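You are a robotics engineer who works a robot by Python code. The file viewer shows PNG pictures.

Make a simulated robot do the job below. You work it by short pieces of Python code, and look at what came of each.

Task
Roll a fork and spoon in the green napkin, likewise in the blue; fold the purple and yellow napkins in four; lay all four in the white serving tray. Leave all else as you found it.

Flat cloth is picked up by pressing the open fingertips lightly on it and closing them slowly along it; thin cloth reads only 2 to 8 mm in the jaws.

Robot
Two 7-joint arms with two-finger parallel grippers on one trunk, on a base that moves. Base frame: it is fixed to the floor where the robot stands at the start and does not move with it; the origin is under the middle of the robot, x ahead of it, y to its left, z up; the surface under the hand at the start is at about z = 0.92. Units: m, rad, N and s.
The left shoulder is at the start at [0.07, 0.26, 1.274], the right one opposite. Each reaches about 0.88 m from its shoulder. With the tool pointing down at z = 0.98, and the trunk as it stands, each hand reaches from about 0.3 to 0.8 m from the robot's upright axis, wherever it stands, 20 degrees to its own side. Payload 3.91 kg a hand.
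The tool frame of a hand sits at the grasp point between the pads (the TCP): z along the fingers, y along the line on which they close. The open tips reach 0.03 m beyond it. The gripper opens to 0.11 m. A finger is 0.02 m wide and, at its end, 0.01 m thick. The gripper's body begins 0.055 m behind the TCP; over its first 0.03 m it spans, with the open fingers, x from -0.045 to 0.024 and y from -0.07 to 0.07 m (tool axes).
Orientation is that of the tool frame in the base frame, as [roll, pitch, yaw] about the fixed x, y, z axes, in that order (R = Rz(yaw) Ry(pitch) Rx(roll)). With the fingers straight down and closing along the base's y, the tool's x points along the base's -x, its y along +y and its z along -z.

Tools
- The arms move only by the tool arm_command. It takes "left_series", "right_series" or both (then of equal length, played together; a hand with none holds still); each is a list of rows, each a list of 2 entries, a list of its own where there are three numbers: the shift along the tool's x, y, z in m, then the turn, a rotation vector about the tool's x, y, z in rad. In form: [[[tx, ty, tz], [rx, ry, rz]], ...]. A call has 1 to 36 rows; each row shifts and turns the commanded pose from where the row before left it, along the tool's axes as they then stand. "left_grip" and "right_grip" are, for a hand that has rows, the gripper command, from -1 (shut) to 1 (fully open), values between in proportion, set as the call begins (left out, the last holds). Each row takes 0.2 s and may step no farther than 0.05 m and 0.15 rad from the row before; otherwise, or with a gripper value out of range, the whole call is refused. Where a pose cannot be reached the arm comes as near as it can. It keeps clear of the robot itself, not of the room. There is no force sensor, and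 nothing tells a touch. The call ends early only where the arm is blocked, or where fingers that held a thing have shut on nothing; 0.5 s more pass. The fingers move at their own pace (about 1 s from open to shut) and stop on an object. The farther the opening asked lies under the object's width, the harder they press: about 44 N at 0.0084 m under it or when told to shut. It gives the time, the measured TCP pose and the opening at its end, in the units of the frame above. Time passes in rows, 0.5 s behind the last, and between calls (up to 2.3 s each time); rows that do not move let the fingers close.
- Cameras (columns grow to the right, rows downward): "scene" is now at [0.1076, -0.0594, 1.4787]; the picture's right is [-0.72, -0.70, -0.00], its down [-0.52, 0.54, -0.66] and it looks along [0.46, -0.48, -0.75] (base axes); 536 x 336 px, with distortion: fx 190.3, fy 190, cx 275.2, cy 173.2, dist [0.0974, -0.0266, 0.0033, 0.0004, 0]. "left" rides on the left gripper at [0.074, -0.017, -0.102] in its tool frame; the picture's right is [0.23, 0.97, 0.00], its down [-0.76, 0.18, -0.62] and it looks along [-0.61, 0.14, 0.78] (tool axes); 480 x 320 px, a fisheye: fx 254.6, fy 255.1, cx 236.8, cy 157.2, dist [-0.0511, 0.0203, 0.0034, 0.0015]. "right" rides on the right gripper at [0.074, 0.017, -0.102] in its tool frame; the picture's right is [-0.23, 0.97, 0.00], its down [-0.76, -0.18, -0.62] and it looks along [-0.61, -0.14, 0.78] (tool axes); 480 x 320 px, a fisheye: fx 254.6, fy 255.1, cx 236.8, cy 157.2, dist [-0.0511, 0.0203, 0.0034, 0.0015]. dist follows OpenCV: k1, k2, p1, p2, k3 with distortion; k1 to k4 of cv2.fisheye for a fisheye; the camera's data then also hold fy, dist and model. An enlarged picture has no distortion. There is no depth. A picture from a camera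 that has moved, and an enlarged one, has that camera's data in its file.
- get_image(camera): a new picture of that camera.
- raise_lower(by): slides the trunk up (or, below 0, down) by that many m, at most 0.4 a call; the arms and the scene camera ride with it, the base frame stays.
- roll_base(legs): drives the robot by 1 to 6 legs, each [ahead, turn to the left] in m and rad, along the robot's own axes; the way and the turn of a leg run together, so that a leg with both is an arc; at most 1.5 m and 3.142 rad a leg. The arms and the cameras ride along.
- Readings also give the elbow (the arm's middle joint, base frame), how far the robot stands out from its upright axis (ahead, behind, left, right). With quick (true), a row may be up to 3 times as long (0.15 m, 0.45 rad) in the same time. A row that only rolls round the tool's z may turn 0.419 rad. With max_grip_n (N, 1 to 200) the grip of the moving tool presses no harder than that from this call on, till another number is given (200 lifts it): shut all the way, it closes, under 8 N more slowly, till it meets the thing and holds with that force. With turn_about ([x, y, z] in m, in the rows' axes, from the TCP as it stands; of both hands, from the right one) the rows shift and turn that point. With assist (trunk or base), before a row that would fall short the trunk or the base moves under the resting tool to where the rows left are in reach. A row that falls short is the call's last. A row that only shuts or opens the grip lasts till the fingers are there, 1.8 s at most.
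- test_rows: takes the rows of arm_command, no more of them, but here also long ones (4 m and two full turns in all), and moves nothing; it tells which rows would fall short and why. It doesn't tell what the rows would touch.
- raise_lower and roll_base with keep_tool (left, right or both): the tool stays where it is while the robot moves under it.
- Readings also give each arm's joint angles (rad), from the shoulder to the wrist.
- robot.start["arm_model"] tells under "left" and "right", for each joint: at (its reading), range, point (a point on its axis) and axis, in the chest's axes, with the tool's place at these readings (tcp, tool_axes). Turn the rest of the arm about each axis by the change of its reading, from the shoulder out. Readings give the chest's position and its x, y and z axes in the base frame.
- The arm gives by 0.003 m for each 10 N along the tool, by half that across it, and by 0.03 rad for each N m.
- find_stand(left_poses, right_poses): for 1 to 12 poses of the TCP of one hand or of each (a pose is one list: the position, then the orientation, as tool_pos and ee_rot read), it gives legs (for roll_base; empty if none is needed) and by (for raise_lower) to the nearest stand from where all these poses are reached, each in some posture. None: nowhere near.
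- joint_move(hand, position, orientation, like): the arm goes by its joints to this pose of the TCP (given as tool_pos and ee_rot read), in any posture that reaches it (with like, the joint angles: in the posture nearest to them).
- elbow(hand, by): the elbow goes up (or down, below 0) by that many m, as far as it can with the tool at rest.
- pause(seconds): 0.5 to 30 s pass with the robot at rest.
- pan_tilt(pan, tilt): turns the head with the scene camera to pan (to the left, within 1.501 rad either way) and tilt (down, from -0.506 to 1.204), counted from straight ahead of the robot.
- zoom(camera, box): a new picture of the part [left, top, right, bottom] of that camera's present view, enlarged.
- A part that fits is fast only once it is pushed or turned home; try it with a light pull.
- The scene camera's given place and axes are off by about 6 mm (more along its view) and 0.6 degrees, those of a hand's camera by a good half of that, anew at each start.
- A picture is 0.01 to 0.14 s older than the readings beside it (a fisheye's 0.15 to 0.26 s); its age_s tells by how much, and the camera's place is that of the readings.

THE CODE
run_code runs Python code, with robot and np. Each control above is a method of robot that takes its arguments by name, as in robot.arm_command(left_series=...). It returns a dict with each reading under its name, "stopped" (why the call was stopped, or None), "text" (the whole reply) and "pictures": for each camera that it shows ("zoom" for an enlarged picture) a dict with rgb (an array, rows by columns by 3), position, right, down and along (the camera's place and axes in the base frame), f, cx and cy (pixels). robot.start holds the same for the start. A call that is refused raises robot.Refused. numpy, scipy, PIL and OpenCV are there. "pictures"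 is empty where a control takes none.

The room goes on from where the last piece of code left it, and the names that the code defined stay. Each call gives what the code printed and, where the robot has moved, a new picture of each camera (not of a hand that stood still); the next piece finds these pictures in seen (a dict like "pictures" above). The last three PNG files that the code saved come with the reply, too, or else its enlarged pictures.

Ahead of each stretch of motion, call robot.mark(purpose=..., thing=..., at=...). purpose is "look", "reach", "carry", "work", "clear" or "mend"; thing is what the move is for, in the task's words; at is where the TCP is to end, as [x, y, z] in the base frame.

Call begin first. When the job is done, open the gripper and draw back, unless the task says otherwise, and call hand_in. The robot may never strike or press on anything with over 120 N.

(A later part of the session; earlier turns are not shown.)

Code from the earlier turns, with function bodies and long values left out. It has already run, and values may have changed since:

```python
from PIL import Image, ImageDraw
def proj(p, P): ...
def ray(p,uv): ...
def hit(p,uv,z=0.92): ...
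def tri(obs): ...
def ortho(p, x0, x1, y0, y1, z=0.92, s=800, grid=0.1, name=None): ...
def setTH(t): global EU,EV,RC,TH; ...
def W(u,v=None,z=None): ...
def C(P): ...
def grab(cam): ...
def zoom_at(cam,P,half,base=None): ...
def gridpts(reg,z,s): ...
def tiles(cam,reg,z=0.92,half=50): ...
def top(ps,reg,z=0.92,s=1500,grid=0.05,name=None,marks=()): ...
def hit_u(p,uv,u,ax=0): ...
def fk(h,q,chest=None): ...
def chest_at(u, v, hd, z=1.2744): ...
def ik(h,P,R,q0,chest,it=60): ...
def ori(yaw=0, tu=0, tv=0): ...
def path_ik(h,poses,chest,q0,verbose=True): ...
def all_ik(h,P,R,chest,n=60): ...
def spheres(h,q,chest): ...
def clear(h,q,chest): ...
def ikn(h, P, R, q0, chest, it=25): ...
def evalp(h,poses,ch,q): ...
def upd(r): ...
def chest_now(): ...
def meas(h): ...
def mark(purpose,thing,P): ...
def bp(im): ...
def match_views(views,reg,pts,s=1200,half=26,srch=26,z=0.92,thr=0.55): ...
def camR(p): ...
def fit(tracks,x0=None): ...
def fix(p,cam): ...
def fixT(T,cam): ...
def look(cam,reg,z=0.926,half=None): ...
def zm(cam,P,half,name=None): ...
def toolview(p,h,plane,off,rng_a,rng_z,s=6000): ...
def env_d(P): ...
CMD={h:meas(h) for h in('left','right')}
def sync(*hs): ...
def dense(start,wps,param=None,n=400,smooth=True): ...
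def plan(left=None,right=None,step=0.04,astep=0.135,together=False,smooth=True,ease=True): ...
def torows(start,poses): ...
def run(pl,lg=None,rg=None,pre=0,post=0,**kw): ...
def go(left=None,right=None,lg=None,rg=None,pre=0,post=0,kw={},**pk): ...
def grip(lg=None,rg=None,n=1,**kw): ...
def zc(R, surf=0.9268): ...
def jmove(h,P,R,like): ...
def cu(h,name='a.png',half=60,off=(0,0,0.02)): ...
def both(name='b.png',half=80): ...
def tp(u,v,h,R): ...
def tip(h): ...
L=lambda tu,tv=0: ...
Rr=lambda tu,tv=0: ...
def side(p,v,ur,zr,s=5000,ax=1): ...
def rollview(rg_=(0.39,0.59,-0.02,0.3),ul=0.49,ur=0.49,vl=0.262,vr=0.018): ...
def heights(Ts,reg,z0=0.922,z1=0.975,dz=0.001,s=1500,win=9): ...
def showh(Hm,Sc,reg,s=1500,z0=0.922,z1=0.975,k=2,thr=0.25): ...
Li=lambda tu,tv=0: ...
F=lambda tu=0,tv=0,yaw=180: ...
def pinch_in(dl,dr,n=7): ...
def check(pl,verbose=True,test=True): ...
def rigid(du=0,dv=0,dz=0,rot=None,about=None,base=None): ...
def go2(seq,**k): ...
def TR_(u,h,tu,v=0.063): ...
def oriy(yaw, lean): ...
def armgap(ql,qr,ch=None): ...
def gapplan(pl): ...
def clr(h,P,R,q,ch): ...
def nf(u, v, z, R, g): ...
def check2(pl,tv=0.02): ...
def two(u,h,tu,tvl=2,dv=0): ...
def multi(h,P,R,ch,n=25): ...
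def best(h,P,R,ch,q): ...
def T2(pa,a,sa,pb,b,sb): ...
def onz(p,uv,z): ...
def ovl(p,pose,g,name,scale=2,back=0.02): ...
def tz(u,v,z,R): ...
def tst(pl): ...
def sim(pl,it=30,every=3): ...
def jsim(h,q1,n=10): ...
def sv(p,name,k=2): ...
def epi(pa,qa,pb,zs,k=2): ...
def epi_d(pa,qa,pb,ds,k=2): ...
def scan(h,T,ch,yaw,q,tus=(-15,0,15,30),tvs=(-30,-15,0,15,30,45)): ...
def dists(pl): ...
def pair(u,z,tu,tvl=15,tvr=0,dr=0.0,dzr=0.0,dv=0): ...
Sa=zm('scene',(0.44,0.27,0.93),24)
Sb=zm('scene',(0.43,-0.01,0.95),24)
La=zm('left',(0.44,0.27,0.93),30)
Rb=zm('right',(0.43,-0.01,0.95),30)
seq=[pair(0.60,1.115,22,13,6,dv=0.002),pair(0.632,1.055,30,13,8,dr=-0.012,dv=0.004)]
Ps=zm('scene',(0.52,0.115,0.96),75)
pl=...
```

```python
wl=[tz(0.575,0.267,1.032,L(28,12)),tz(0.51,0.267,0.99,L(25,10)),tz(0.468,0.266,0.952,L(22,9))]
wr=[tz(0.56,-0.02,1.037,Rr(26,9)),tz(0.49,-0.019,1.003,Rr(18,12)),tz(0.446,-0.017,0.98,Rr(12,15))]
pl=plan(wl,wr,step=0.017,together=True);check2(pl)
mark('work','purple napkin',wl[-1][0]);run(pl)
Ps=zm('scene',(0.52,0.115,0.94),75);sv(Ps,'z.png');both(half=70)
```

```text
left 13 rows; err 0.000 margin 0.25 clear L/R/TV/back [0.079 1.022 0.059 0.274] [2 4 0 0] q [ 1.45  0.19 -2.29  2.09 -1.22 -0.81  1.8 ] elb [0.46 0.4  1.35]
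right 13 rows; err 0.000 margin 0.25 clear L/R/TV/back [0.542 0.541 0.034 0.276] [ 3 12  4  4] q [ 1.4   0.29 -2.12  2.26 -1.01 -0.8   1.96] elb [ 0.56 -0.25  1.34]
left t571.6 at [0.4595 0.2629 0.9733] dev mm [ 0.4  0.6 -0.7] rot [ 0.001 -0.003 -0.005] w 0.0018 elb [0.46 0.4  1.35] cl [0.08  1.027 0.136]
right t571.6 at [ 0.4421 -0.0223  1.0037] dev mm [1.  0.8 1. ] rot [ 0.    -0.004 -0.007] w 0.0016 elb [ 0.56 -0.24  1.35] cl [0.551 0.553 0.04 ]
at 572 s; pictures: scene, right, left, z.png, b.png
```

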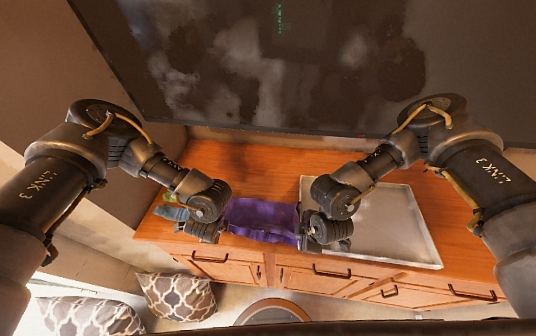

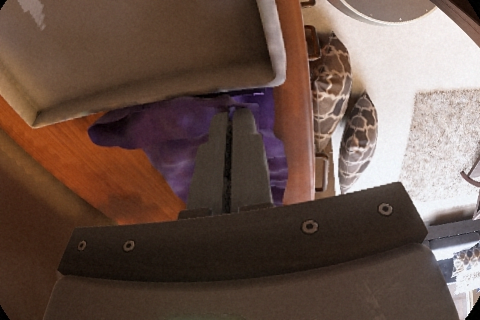

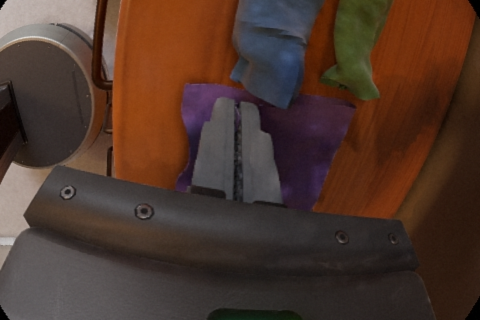

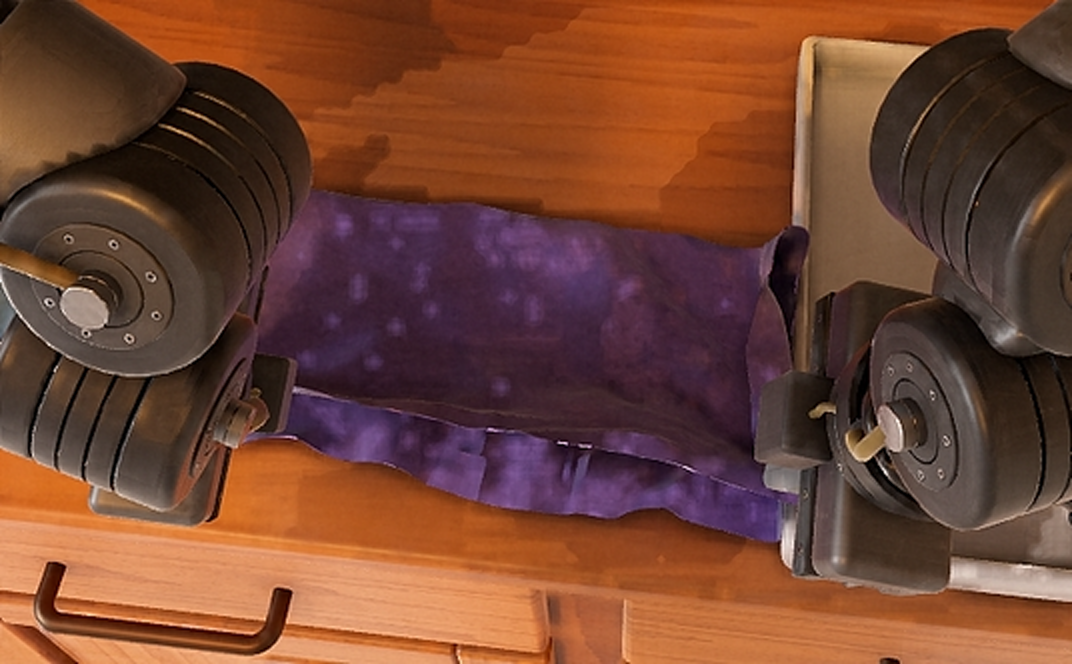

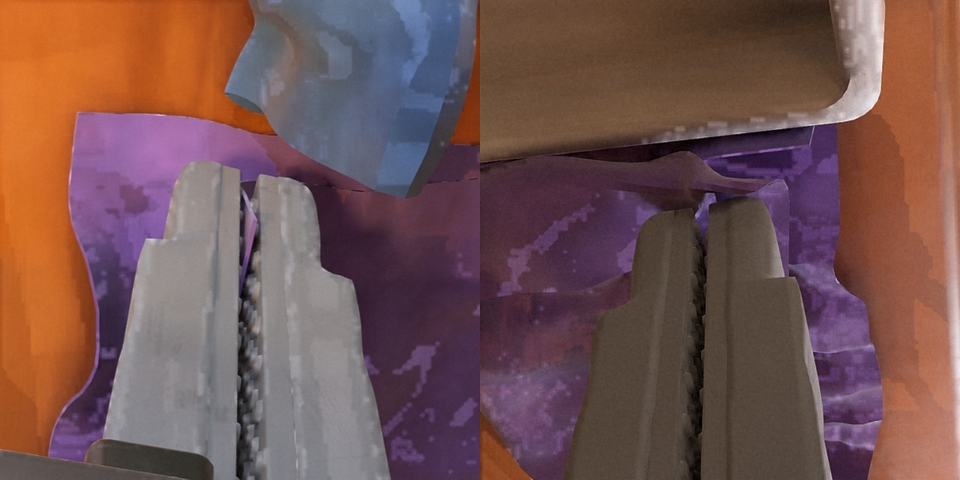

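```python
reg=(0.39,0.66,-0.07,0.33)
top(look('scene',reg),reg,z=0.93,s=2400,name='z.png');
top(look('left',(0.41,0.64,0.15,0.33)),(0.39,0.66,0.12,0.34),z=0.928,s=2800,name='a.png');
Pr=zm('right',(0.50,-0.01,0.95),125);sv(Pr,'b.png')
```

```text
at 572 s; pictures: z.png, a.png, b.png
```

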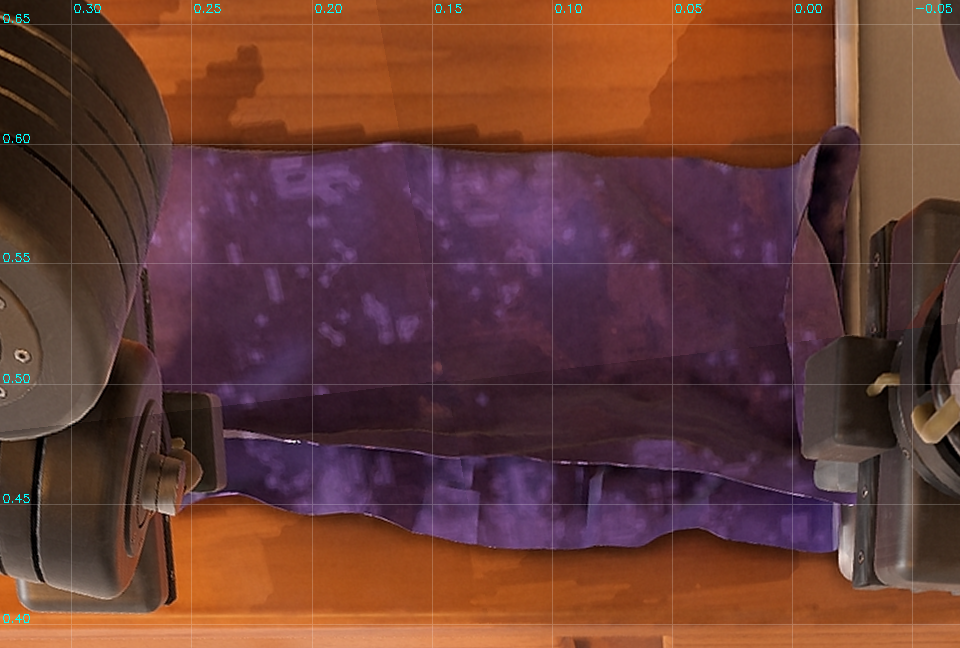

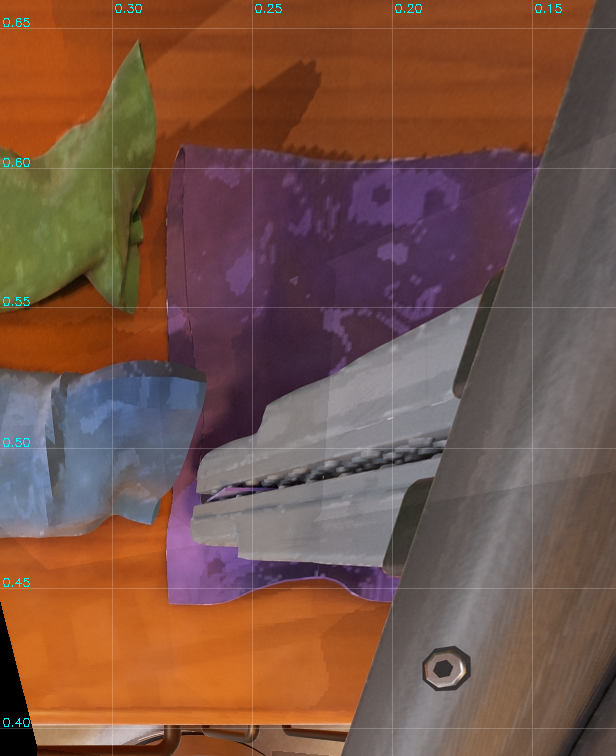

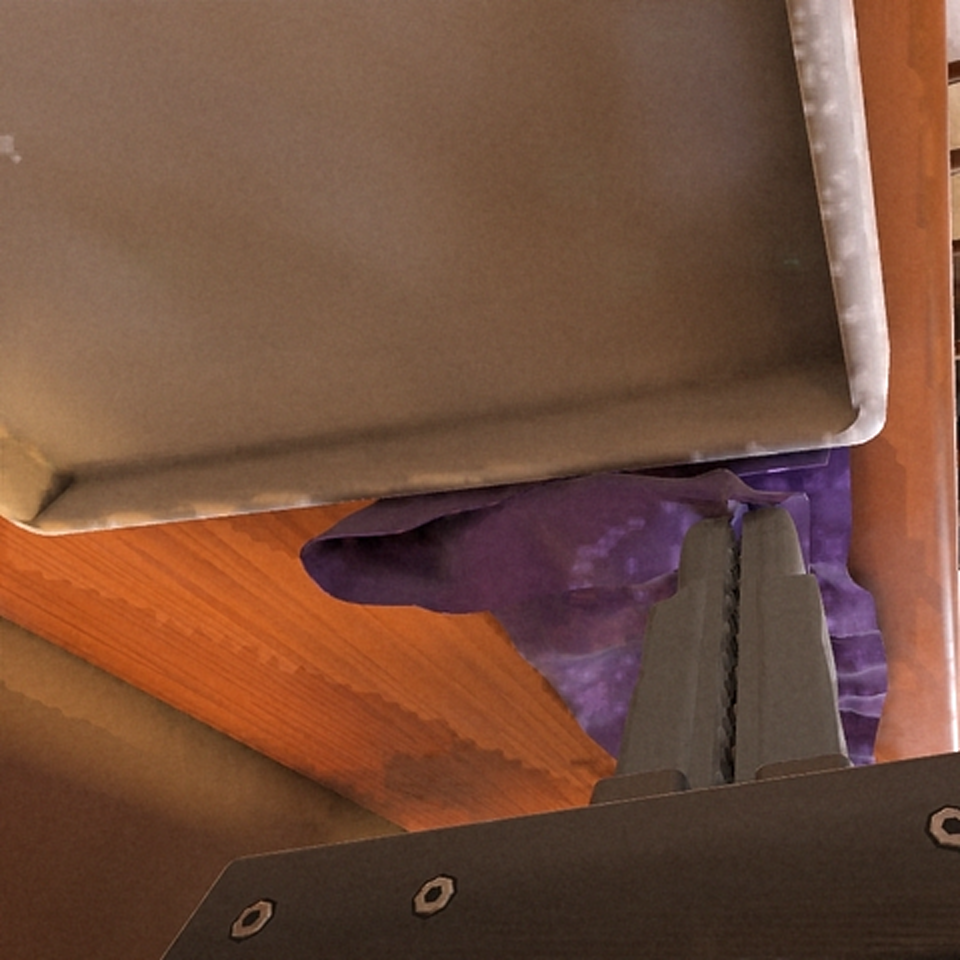

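```python
wl=[tz(0.461,0.2685,0.938,L(22,9))];wr=[tz(0.441,-0.013,0.972,Rr(12,15))]
pl=plan(wl,wr,step=0.008,together=True);check2(pl);run(pl)
wl=[tz(0.447,0.268,0.946,L(20,9)),tz(0.432,0.266,0.975,L(14,10)),tz(0.43,0.262,1.02,L(8,12))]
wr=[tz(0.435,-0.017,0.985,Rr(11,15)),tz(0.432,-0.02,1.005,Rr(8,13)),tz(0.435,-0.02,1.04,Rr(4,8))]
pl=plan(wl,wr,step=0.018,together=True);check2(pl)
mark('clear','purple napkin',wl[-1][0]);run(pl,lg=0.016,rg=0.03,pre=3)
reg=(0.39,0.66,-0.07,0.33)
top(look('scene',reg),reg,z=0.93,s=2400,name='z.png');both(half=110)
```

```text
left 3 rows; err 0.000 margin 0.25 clear L/R/TV/back [0.074 1.027 0.137 0.379] [2 0 0 0] q [ 1.4   0.21 -2.28  2.07 -1.22 -0.85  1.78] elb [0.46 0.4  1.33]
right 3 rows; err 0.000 margin 0.25 clear L/R/TV/back [0.549 0.548 0.042 0.284] [2 0 0 0] q [ 1.39  0.27 -2.13  2.25 -1.   -0.82  1.97] elb [ 0.56 -0.24  1.33]
left t572.7 at [0.4528 0.2652 0.9596] dev mm [ 0.7  0.4 -0.4] rot [ 0.001 -0.007 -0.005] w 0.0018 elb [0.46 0.4  1.34] cl [0.078 1.029 0.139]
right t572.7 at [ 0.4369 -0.0183  0.9953] dev mm [0.8 0.9 0.6] rot [ 0.    -0.005 -0.007] w 0.0016 elb [ 0.56 -0.23  1.34] cl [0.547 0.559 0.042]
left 7 rows; err 0.000 margin 0.21 clear L/R/TV/back [0.078 1.008 0.125 0.367] [0 6 6 6] q [ 1.68  0.12 -2.27  2.24 -1.2  -0.38  1.91] elb [0.48 0.37 1.44]
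right 7 rows; err 0.000 margin 0.18 clear L/R/TV/back [0.543 0.554 0.035 0.277] [6 0 5 5] q [ 1.65  0.19 -2.1   2.33 -1.05 -0.43  2.18] elb [ 0.57 -0.21  1.43]
left t575.7 at [0.4275 0.2575 1.0428] dev mm [ 0.8  0.5 -0.4] rot [-0.001  0.     0.001] w 0.0158 elb [0.47 0.39 1.42] cl [0.09  1.009 0.127]
right t575.7 at [ 0.4342 -0.0231  1.0646] dev mm [0.9 0.2 0.9] rot [-0.002  0.001 -0.006] w 0.0296 elb [ 0.56 -0.21  1.43] cl [0.543 0.578 0.035]
at 576 s; pictures: scene, right, left, z.png, b.png
```

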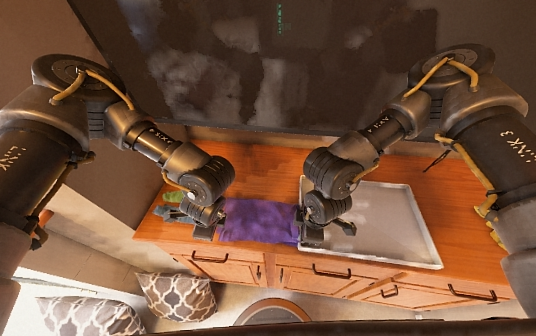

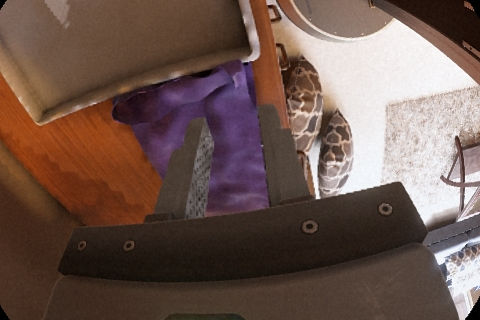

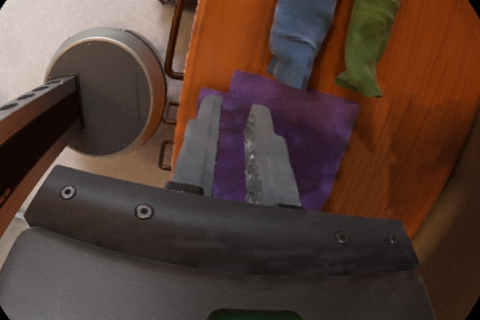

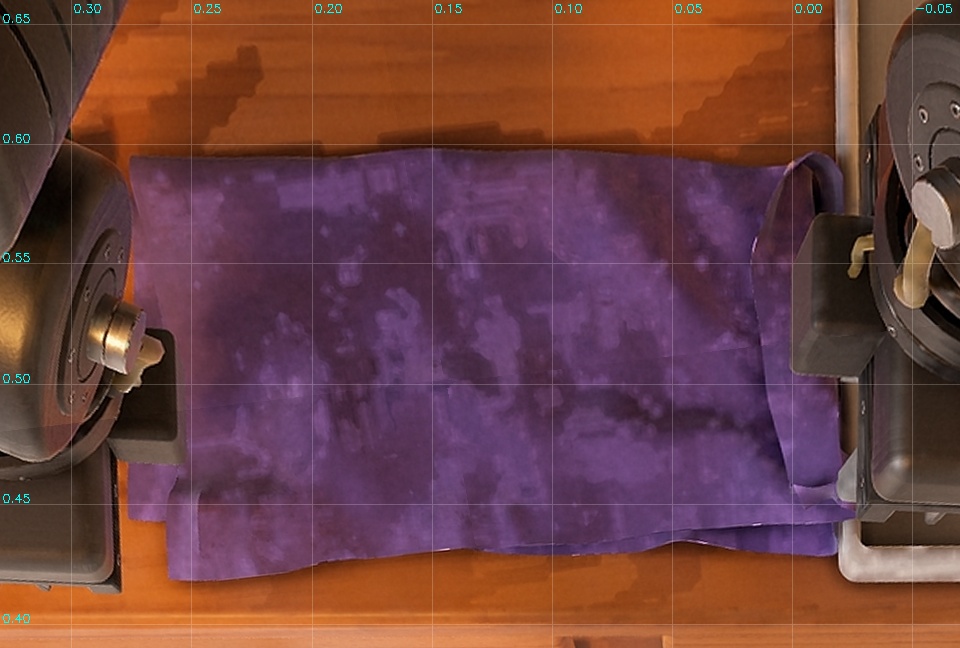

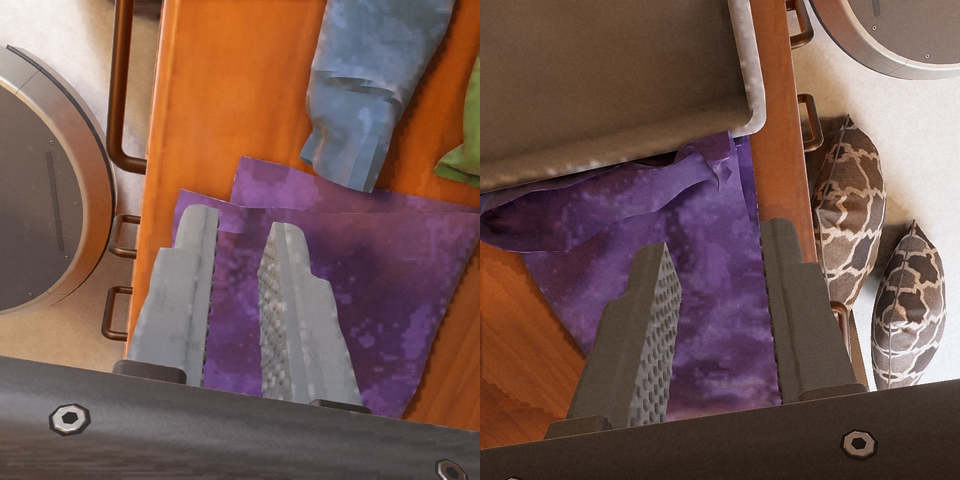

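```python
G=tp(0.514,0.108,-0.0015,F(3,0))
wl=[tz(0.44,0.31,1.07,L(6,21)),tz(0.45,0.39,1.12,L(4,30))]
wr=[tz(0.48,0.04,1.04,ori(130,4,6)),tz(0.512,0.104,0.985,ori(175,3,1)),tp(0.514,0.108,0.012,F(3,0))]
pl=plan(wl,wr,step=0.03);check2(pl);gapplan(pl)
```

```text
left 14 rows; err 0.000 margin 0.17 clear L/R/TV/back [0.074 1.008 0.125 0.367] [13  0  0  0] q [ 1.98  0.21 -2.4   2.28 -1.29 -0.1   1.75] elb [0.45 0.4  1.54]
right 14 rows; err 0.000 margin 0.21 clear L/R/TV/back [0.373 0.581 0.035 0.277] [13  0  0  0] q [ 1.45 -0.14 -2.13  1.49 -1.03 -0.13  0.24] elb [ 0.53 -0.09  1.35]
arm gap min 0.057 at row 9, end 0.089
at 576 s; pictures: scene
```

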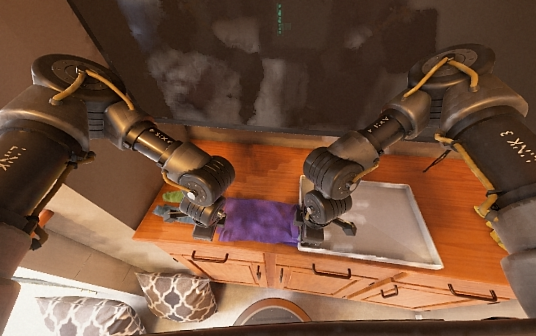

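```python
wr=[tz(0.48,0.04,1.04,ori(130,4,6)),tz(0.512,0.104,0.985,ori(175,3,1)),tp(0.514,0.108,0.012,F(3,0))]
mark('reach','purple napkin midline',G[0])
run(pl,rg=0.034)
d=CMD['right'][0]-meas('right')[0];print(d)
go(None,[G],step=0.006)
cu('right','a.png',110);Ps=zm('scene',(0.52,0.115,0.94),65);sv(Ps,'z.png')
```

```text
left t578.9 at [0.4495 0.3788 1.1398] dev mm [ 1.1  0.8 -0.9] rot [-0.003 -0.001 -0.003] w 0.0158 elb [0.45 0.41 1.54] cl [0.069 1.06  0.155]
right t578.9 at [0.5146 0.1084 0.9637] dev mm [1.9 0.4 0.5] rot [-0.     0.001 -0.007] w 0.0335 elb [ 0.53 -0.09  1.35] cl [0.372 0.628 0.065]
[-0.00185918 -0.0003747  -0.00053289]
right t579.9 at [0.5149 0.1083 0.9516] dev mm [2.1 0.3 1.9] rot [-0.002 -0.002 -0.007] w 0.0335 elb [ 0.53 -0.09  1.34] cl [0.372 0.628 0.067]
at 580 s; pictures: scene, right, left, a.png, z.png
```

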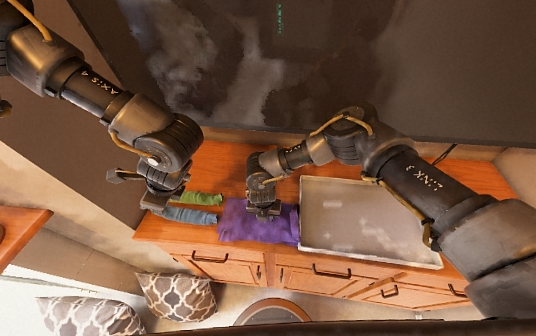

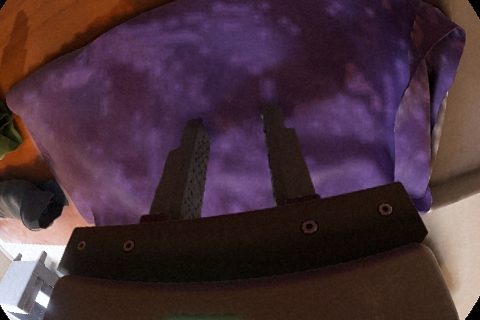

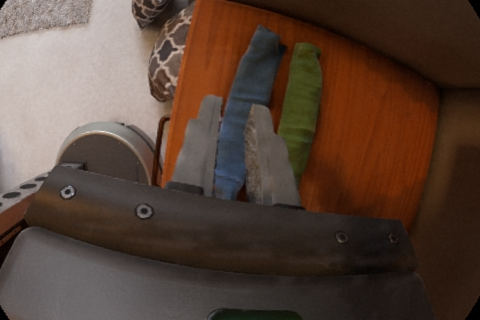

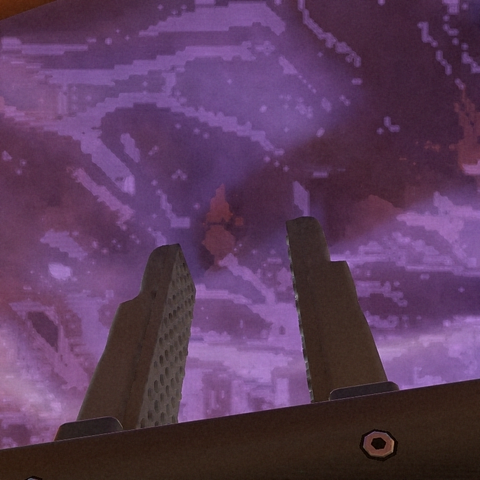

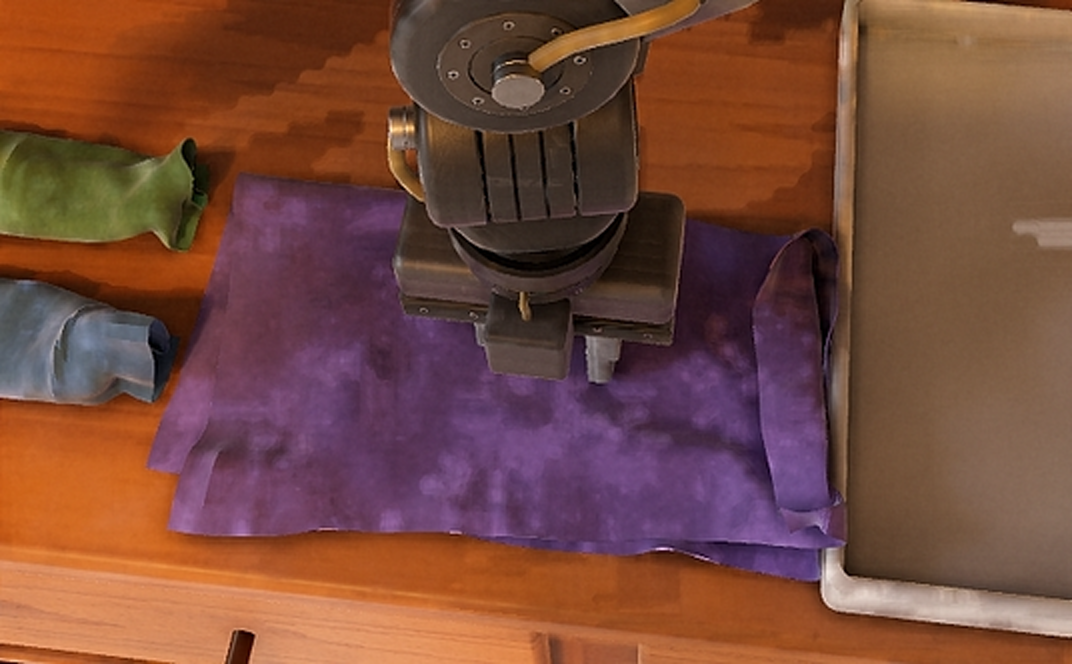

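```python
pinch_in(None,[0,0,0])
cu('right','a.png',110);Ps=zm('scene',(0.52,0.115,0.94),65);sv(Ps,'z.png')
```

```text
right t583.9 at [0.5148 0.1088 0.9517] dev mm [2.  0.8 2. ] rot [ 0.004 -0.002 -0.001] w 0.0018 elb [ 0.53 -0.09  1.34] cl [0.373 0.628 0.067]
at 584 s; pictures: scene, right, a.png, z.png
```

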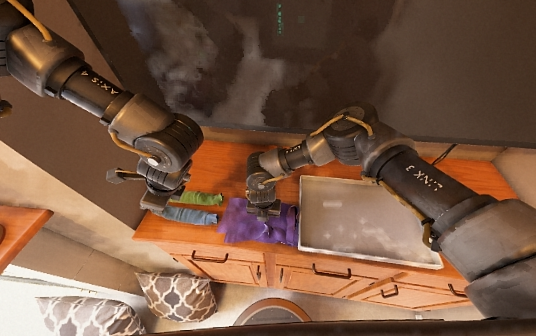

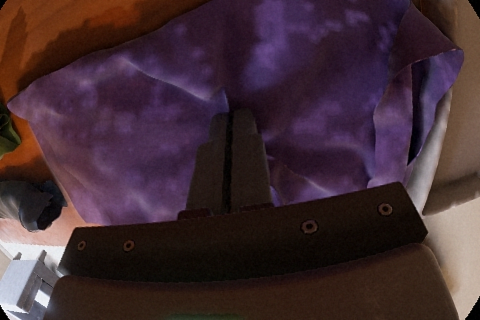

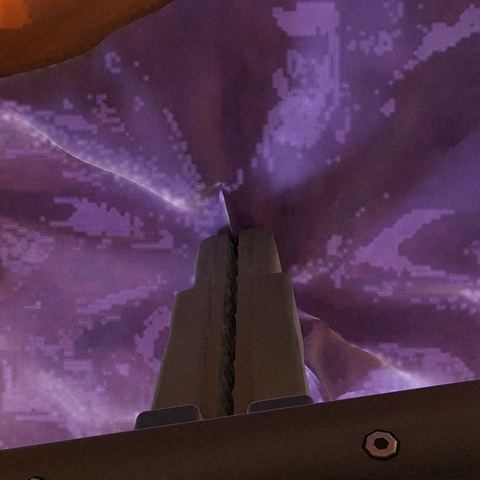

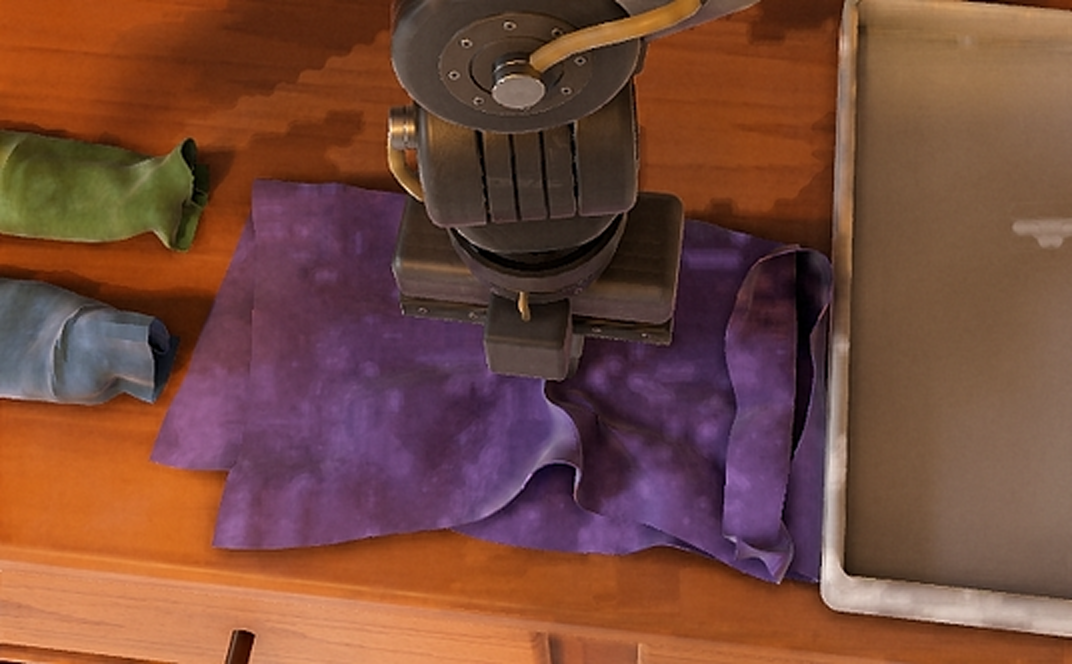

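```python
mark('mend','purple napkin midline',CMD['right'][0])
grip(rg=0.036,n=3,max_grip_n=7)
cu('right','a.png',110);Ps=zm('scene',(0.52,0.115,0.94),65);sv(Ps,'z.png')
```

```text
right t585.1 at [0.5144 0.1087 0.9516] dev mm [1.7 0.7 1.9] rot [ 0.002 -0.002 -0.001] w 0.0357 elb [ 0.53 -0.09  1.34] cl [0.372 0.628 0.067]
at 585 s; pictures: scene, right, a.png, z.png
```

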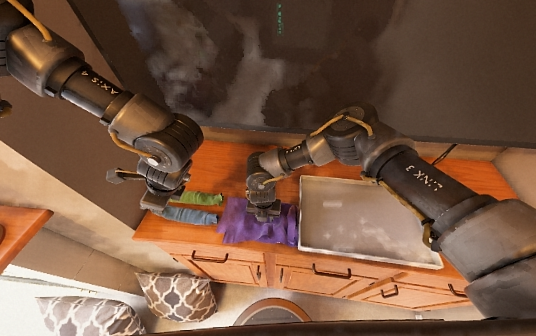

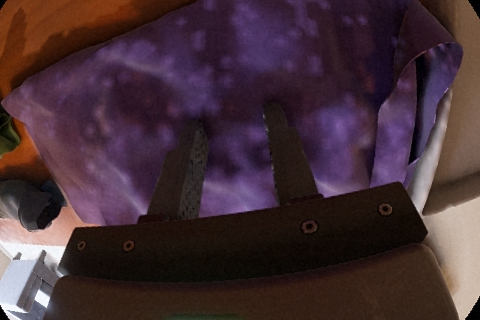

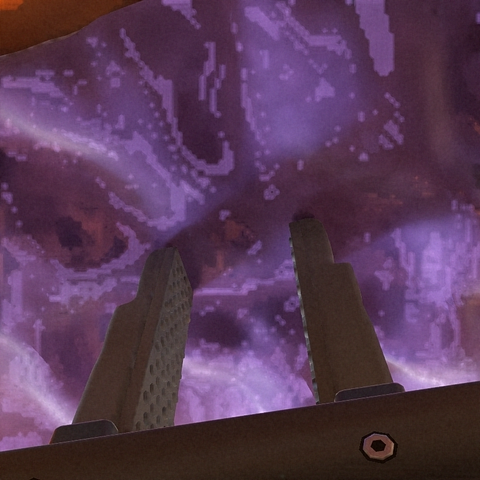

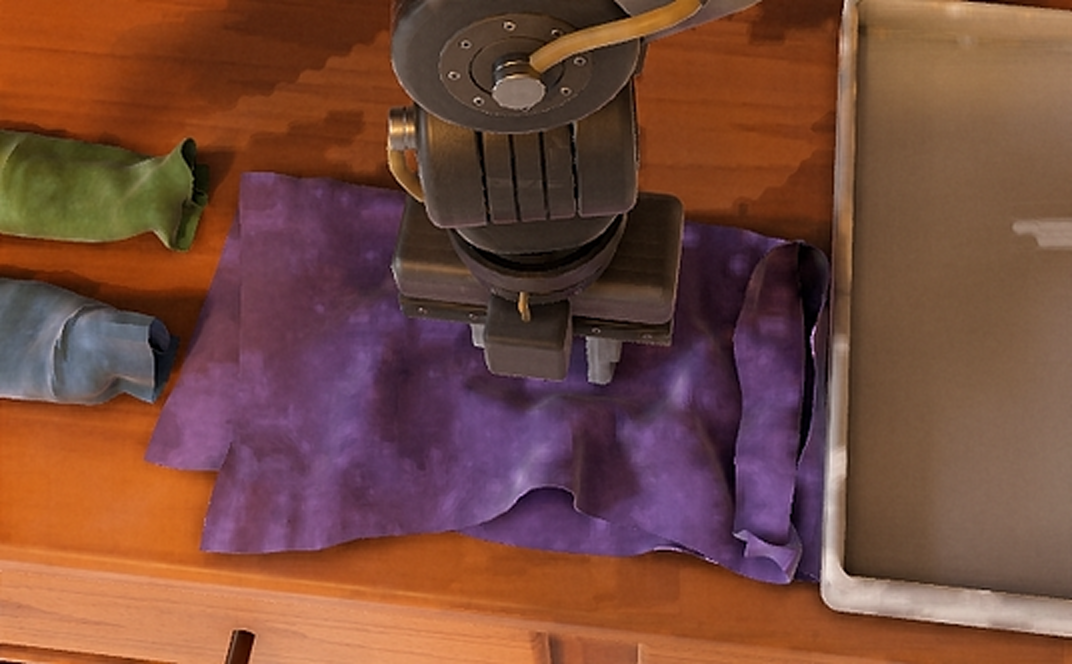

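```python
Ps_before=Ps
go(None,[tp(0.512,0.108,0.012,F(3,0))],step=0.01)
go(None,[tp(0.508,0.107,0.011,F(2,0))],rg=0.085,post=1,kw=dict(max_grip_n=20))
go(None,[tp(0.508,0.107,-0.0028,F(1,0))],step=0.006)
Ps0_=zm('scene',(0.52,0.115,0.94),65);sv(Ps0_,'b.png')
grip(rg=0.052,n=5,max_grip_n=7)
cu('right','a.png',130);Ps=zm('scene',(0.52,0.115,0.94),65);sv(Ps,'z.png')
```

```text
right t585.9 at [0.5123 0.108  0.9645] dev mm [1.6 0.  1.3] rot [ 0.004 -0.002 -0.001] w 0.0357 elb [ 0.54 -0.09  1.35] cl [0.373 0.628 0.065]
right t586.8 at [0.5096 0.1068 0.963 ] dev mm [ 2.4 -0.2  0.8] rot [ 0.002  0.004 -0.003] w 0.0849 elb [ 0.54 -0.09  1.35] cl [0.374 0.628 0.064]
right t588.1 at [0.51   0.1071 0.9512] dev mm [2.4 0.1 2.8] rot [-0.     0.003 -0.001] w 0.0849 elb [ 0.53 -0.09  1.34] cl [0.374 0.628 0.067]
right t591.7 at [0.51   0.1075 0.9512] dev mm [2.4 0.5 2.8] rot [ 0.     0.003 -0.005] w 0.051 elb [ 0.53 -0.09  1.34] cl [0.373 0.628 0.067]
at 592 s; pictures: scene, right, b.png, a.png, z.png
```

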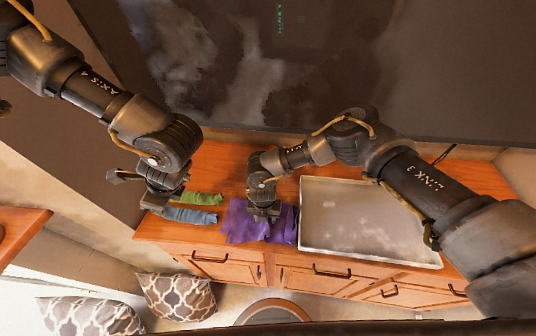

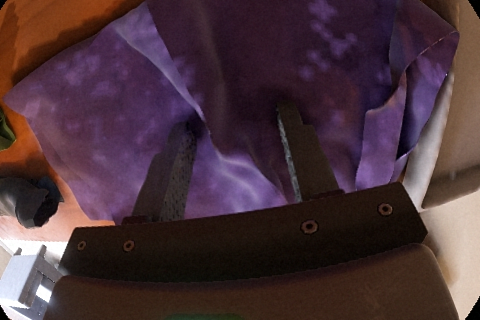

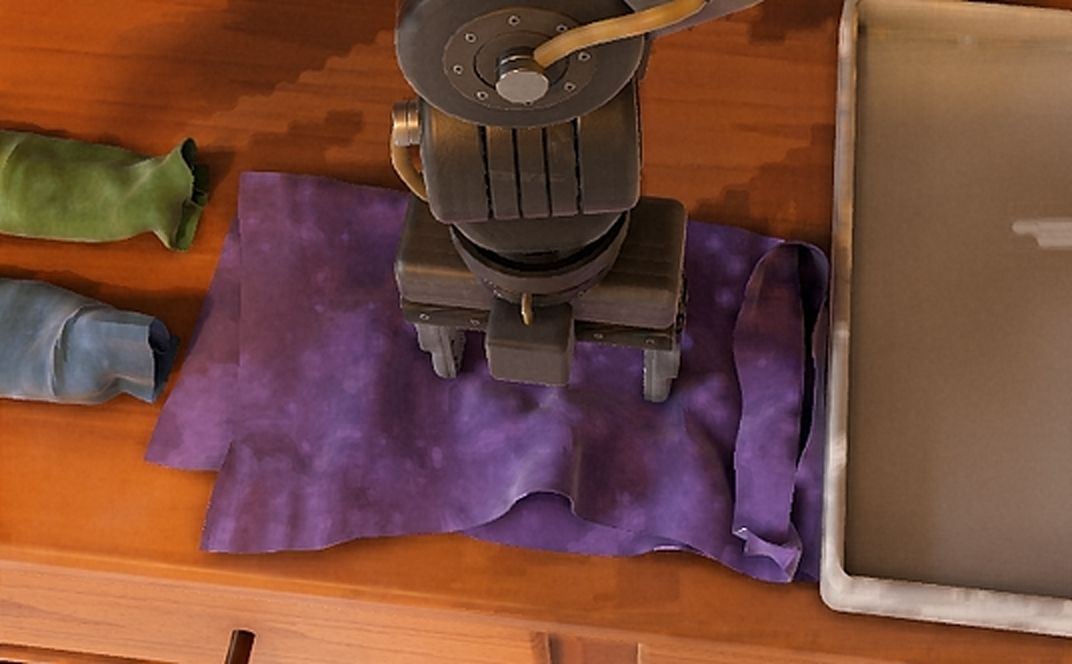

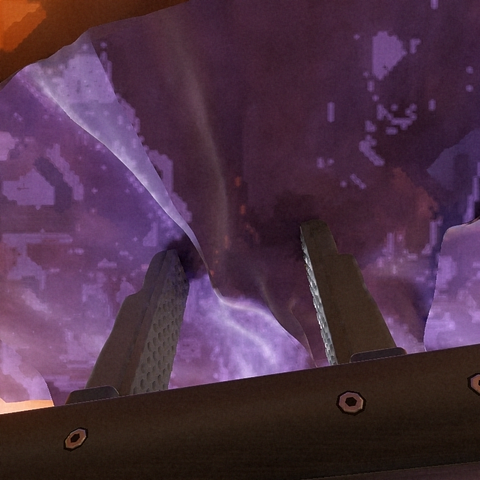

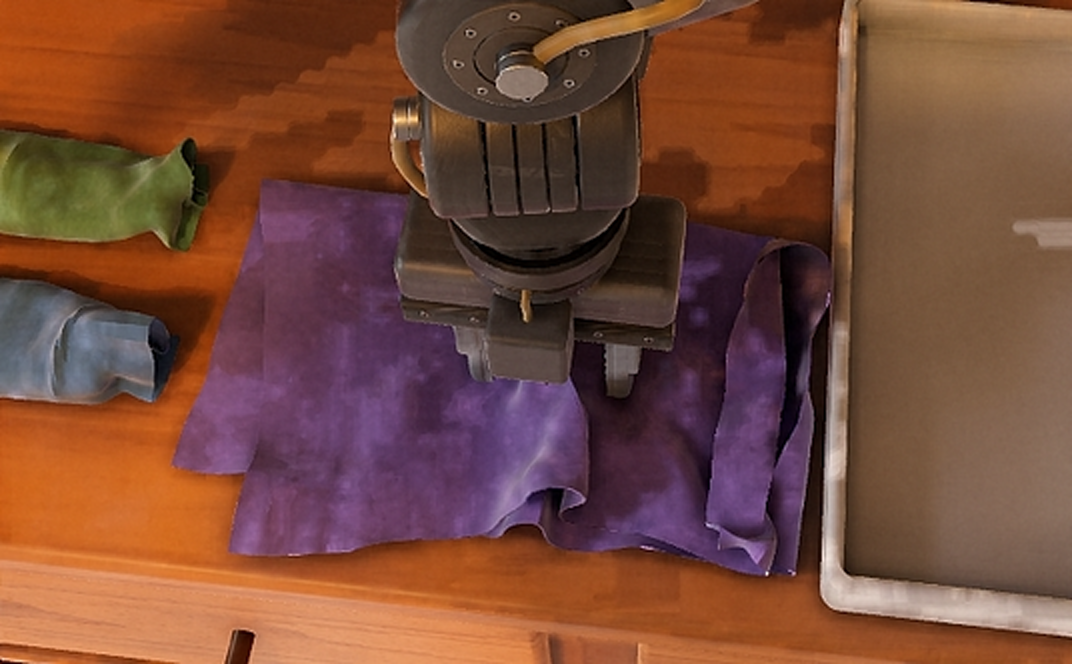

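```python
mark('work','purple napkin',CMD['right'][0])
P,R=CMD['right']
run({'right':[(P+[0,0,0.0012*(i+1)/8],R) for i in range(8)]},rg=0,post=2,max_grip_n=7)
cu('right','a.png',130);Ps=zm('scene',(0.52,0.115,0.94),65);sv(Ps,'z.png')
```

```text
right t597.1 at [0.5092 0.1078 0.9515] dev mm [1.6 0.8 1.9] rot [-0.006  0.001 -0.005] w 0.0079 elb [ 0.53 -0.09  1.34] cl [0.372 0.628 0.068]
at 597 s; pictures: scene, right, a.png, z.png
```

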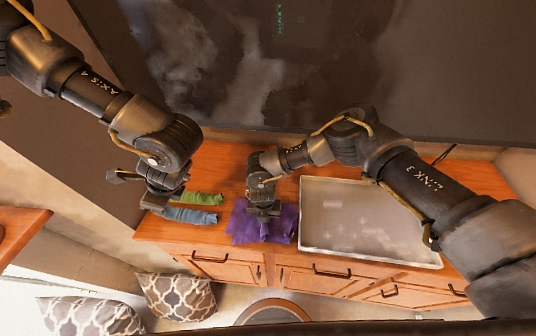

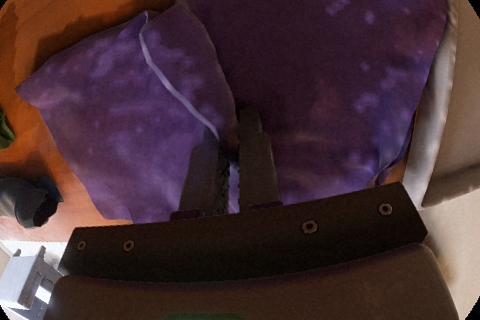

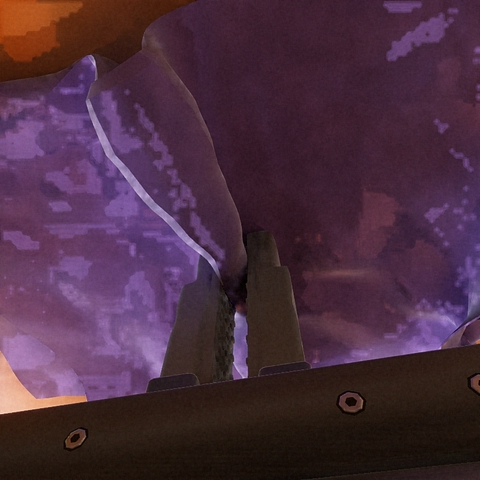

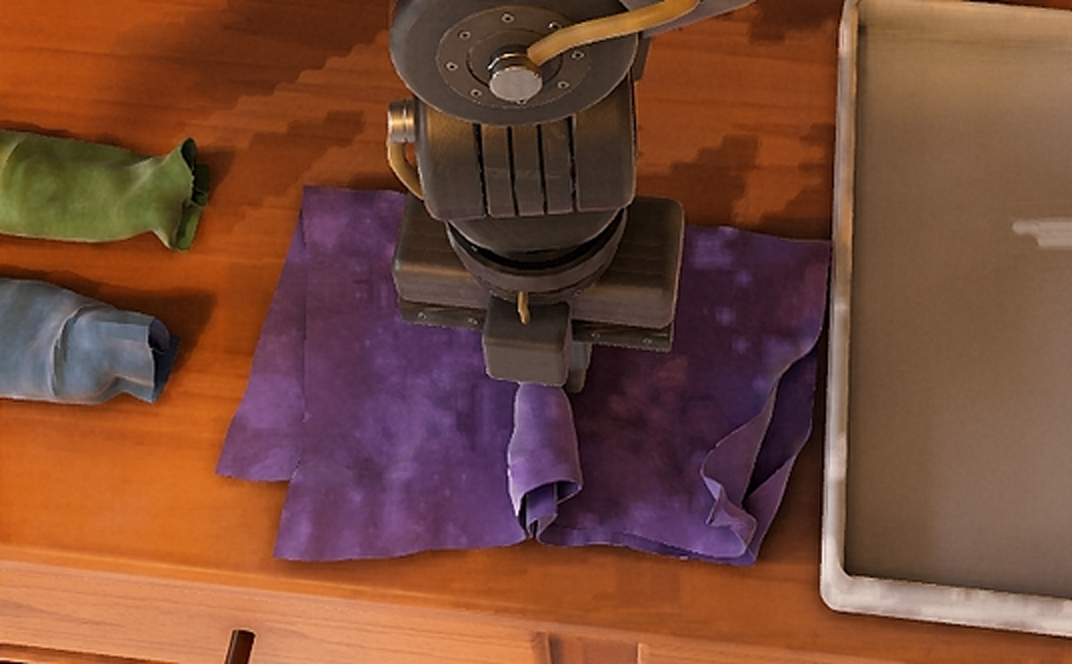

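```python
w=[tp(0.508,0.11,0.07,F(1,3)),tp(0.512,0.135,0.14,F(2,8)),tp(0.515,0.175,0.165,F(3,14))]
pl=plan(None,w,step=0.02);check2(pl);gapplan(pl)
mark('work','purple napkin',w[-1][0]);run(pl,rg=0,pre=1,max_grip_n=12)
cu('right','a.png',140);Ps=zm('scene',(0.52,0.17,1.02),55);sv(Ps,'z.png')
```

```text
right 11 rows; err 0.000 margin 0.28 clear L/R/TV/back [0.33  0.627 0.05  0.292] [10  6  5  5] q [ 1.71 -0.07 -1.92  1.72 -0.99 -0.05  0.37] elb [ 0.55 -0.11  1.46]
arm gap min 0.042 at row 10, end 0.042
right t600.1 at [0.5157 0.1691 1.1159] dev mm [ 1.9 -0.1  0.4] rot [ 0.003 -0.002 -0.008] w 0.0029 elb [ 0.55 -0.11  1.44] cl [0.33  0.628 0.052]
at 600 s; pictures: scene, right, a.png, z.png
```

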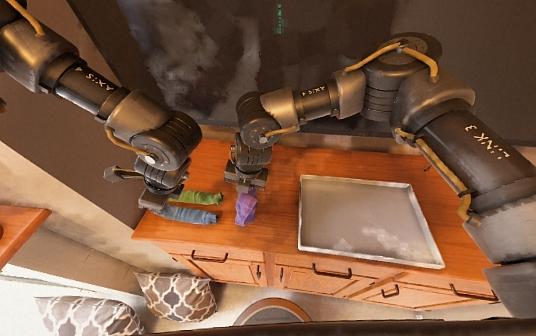

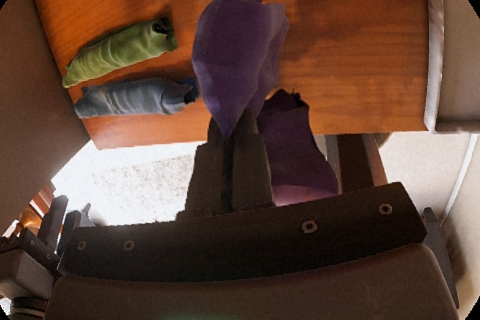

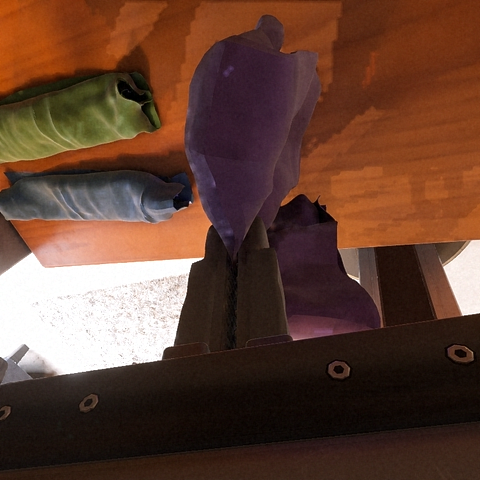

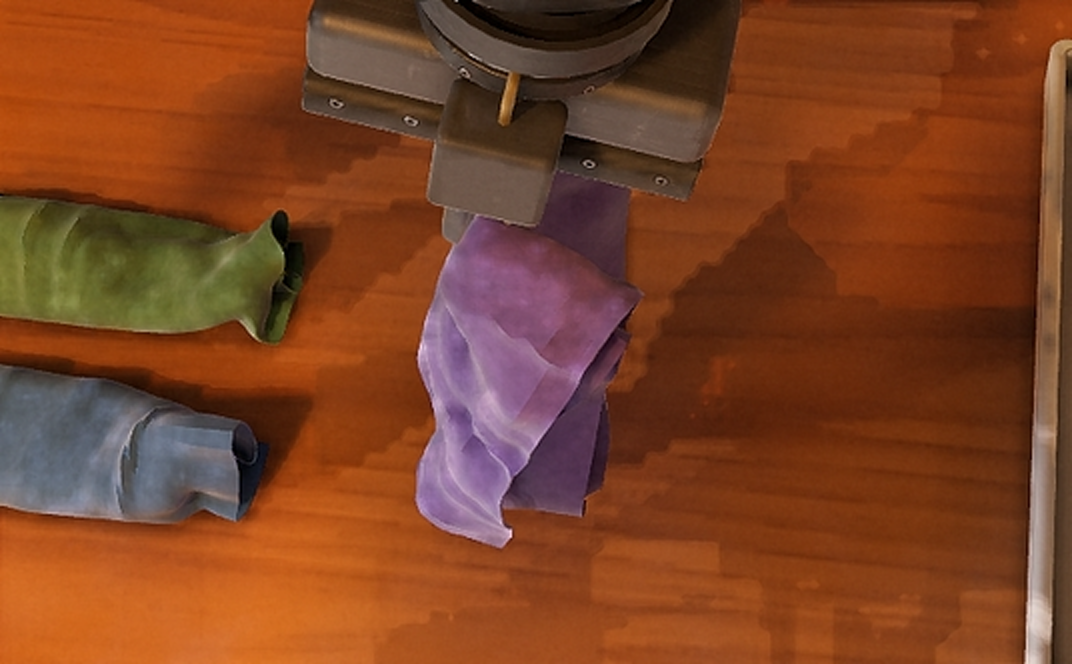

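```python
Ps=zm('scene',(0.49,0.165,1.03),32);sv(Ps,'z.png')
Pr=zm('right',(0.47,0.15,1.03),90);
im=Pr['rgb'].astype(float)/255;Image.fromarray((255*im**0.55).astype(np.uint8)).resize((960,960),Image.BICUBIC).save('a.png')
Pr2=zm('right',(0.57,0.175,1.03),90);
im=Pr2['rgb'].astype(float)/255;Image.fromarray((255*im**0.55).astype(np.uint8)).resize((960,960),Image.BICUBIC).save('b.png')
```

```text
at 602 s; pictures: z.png, a.png, b.png
```

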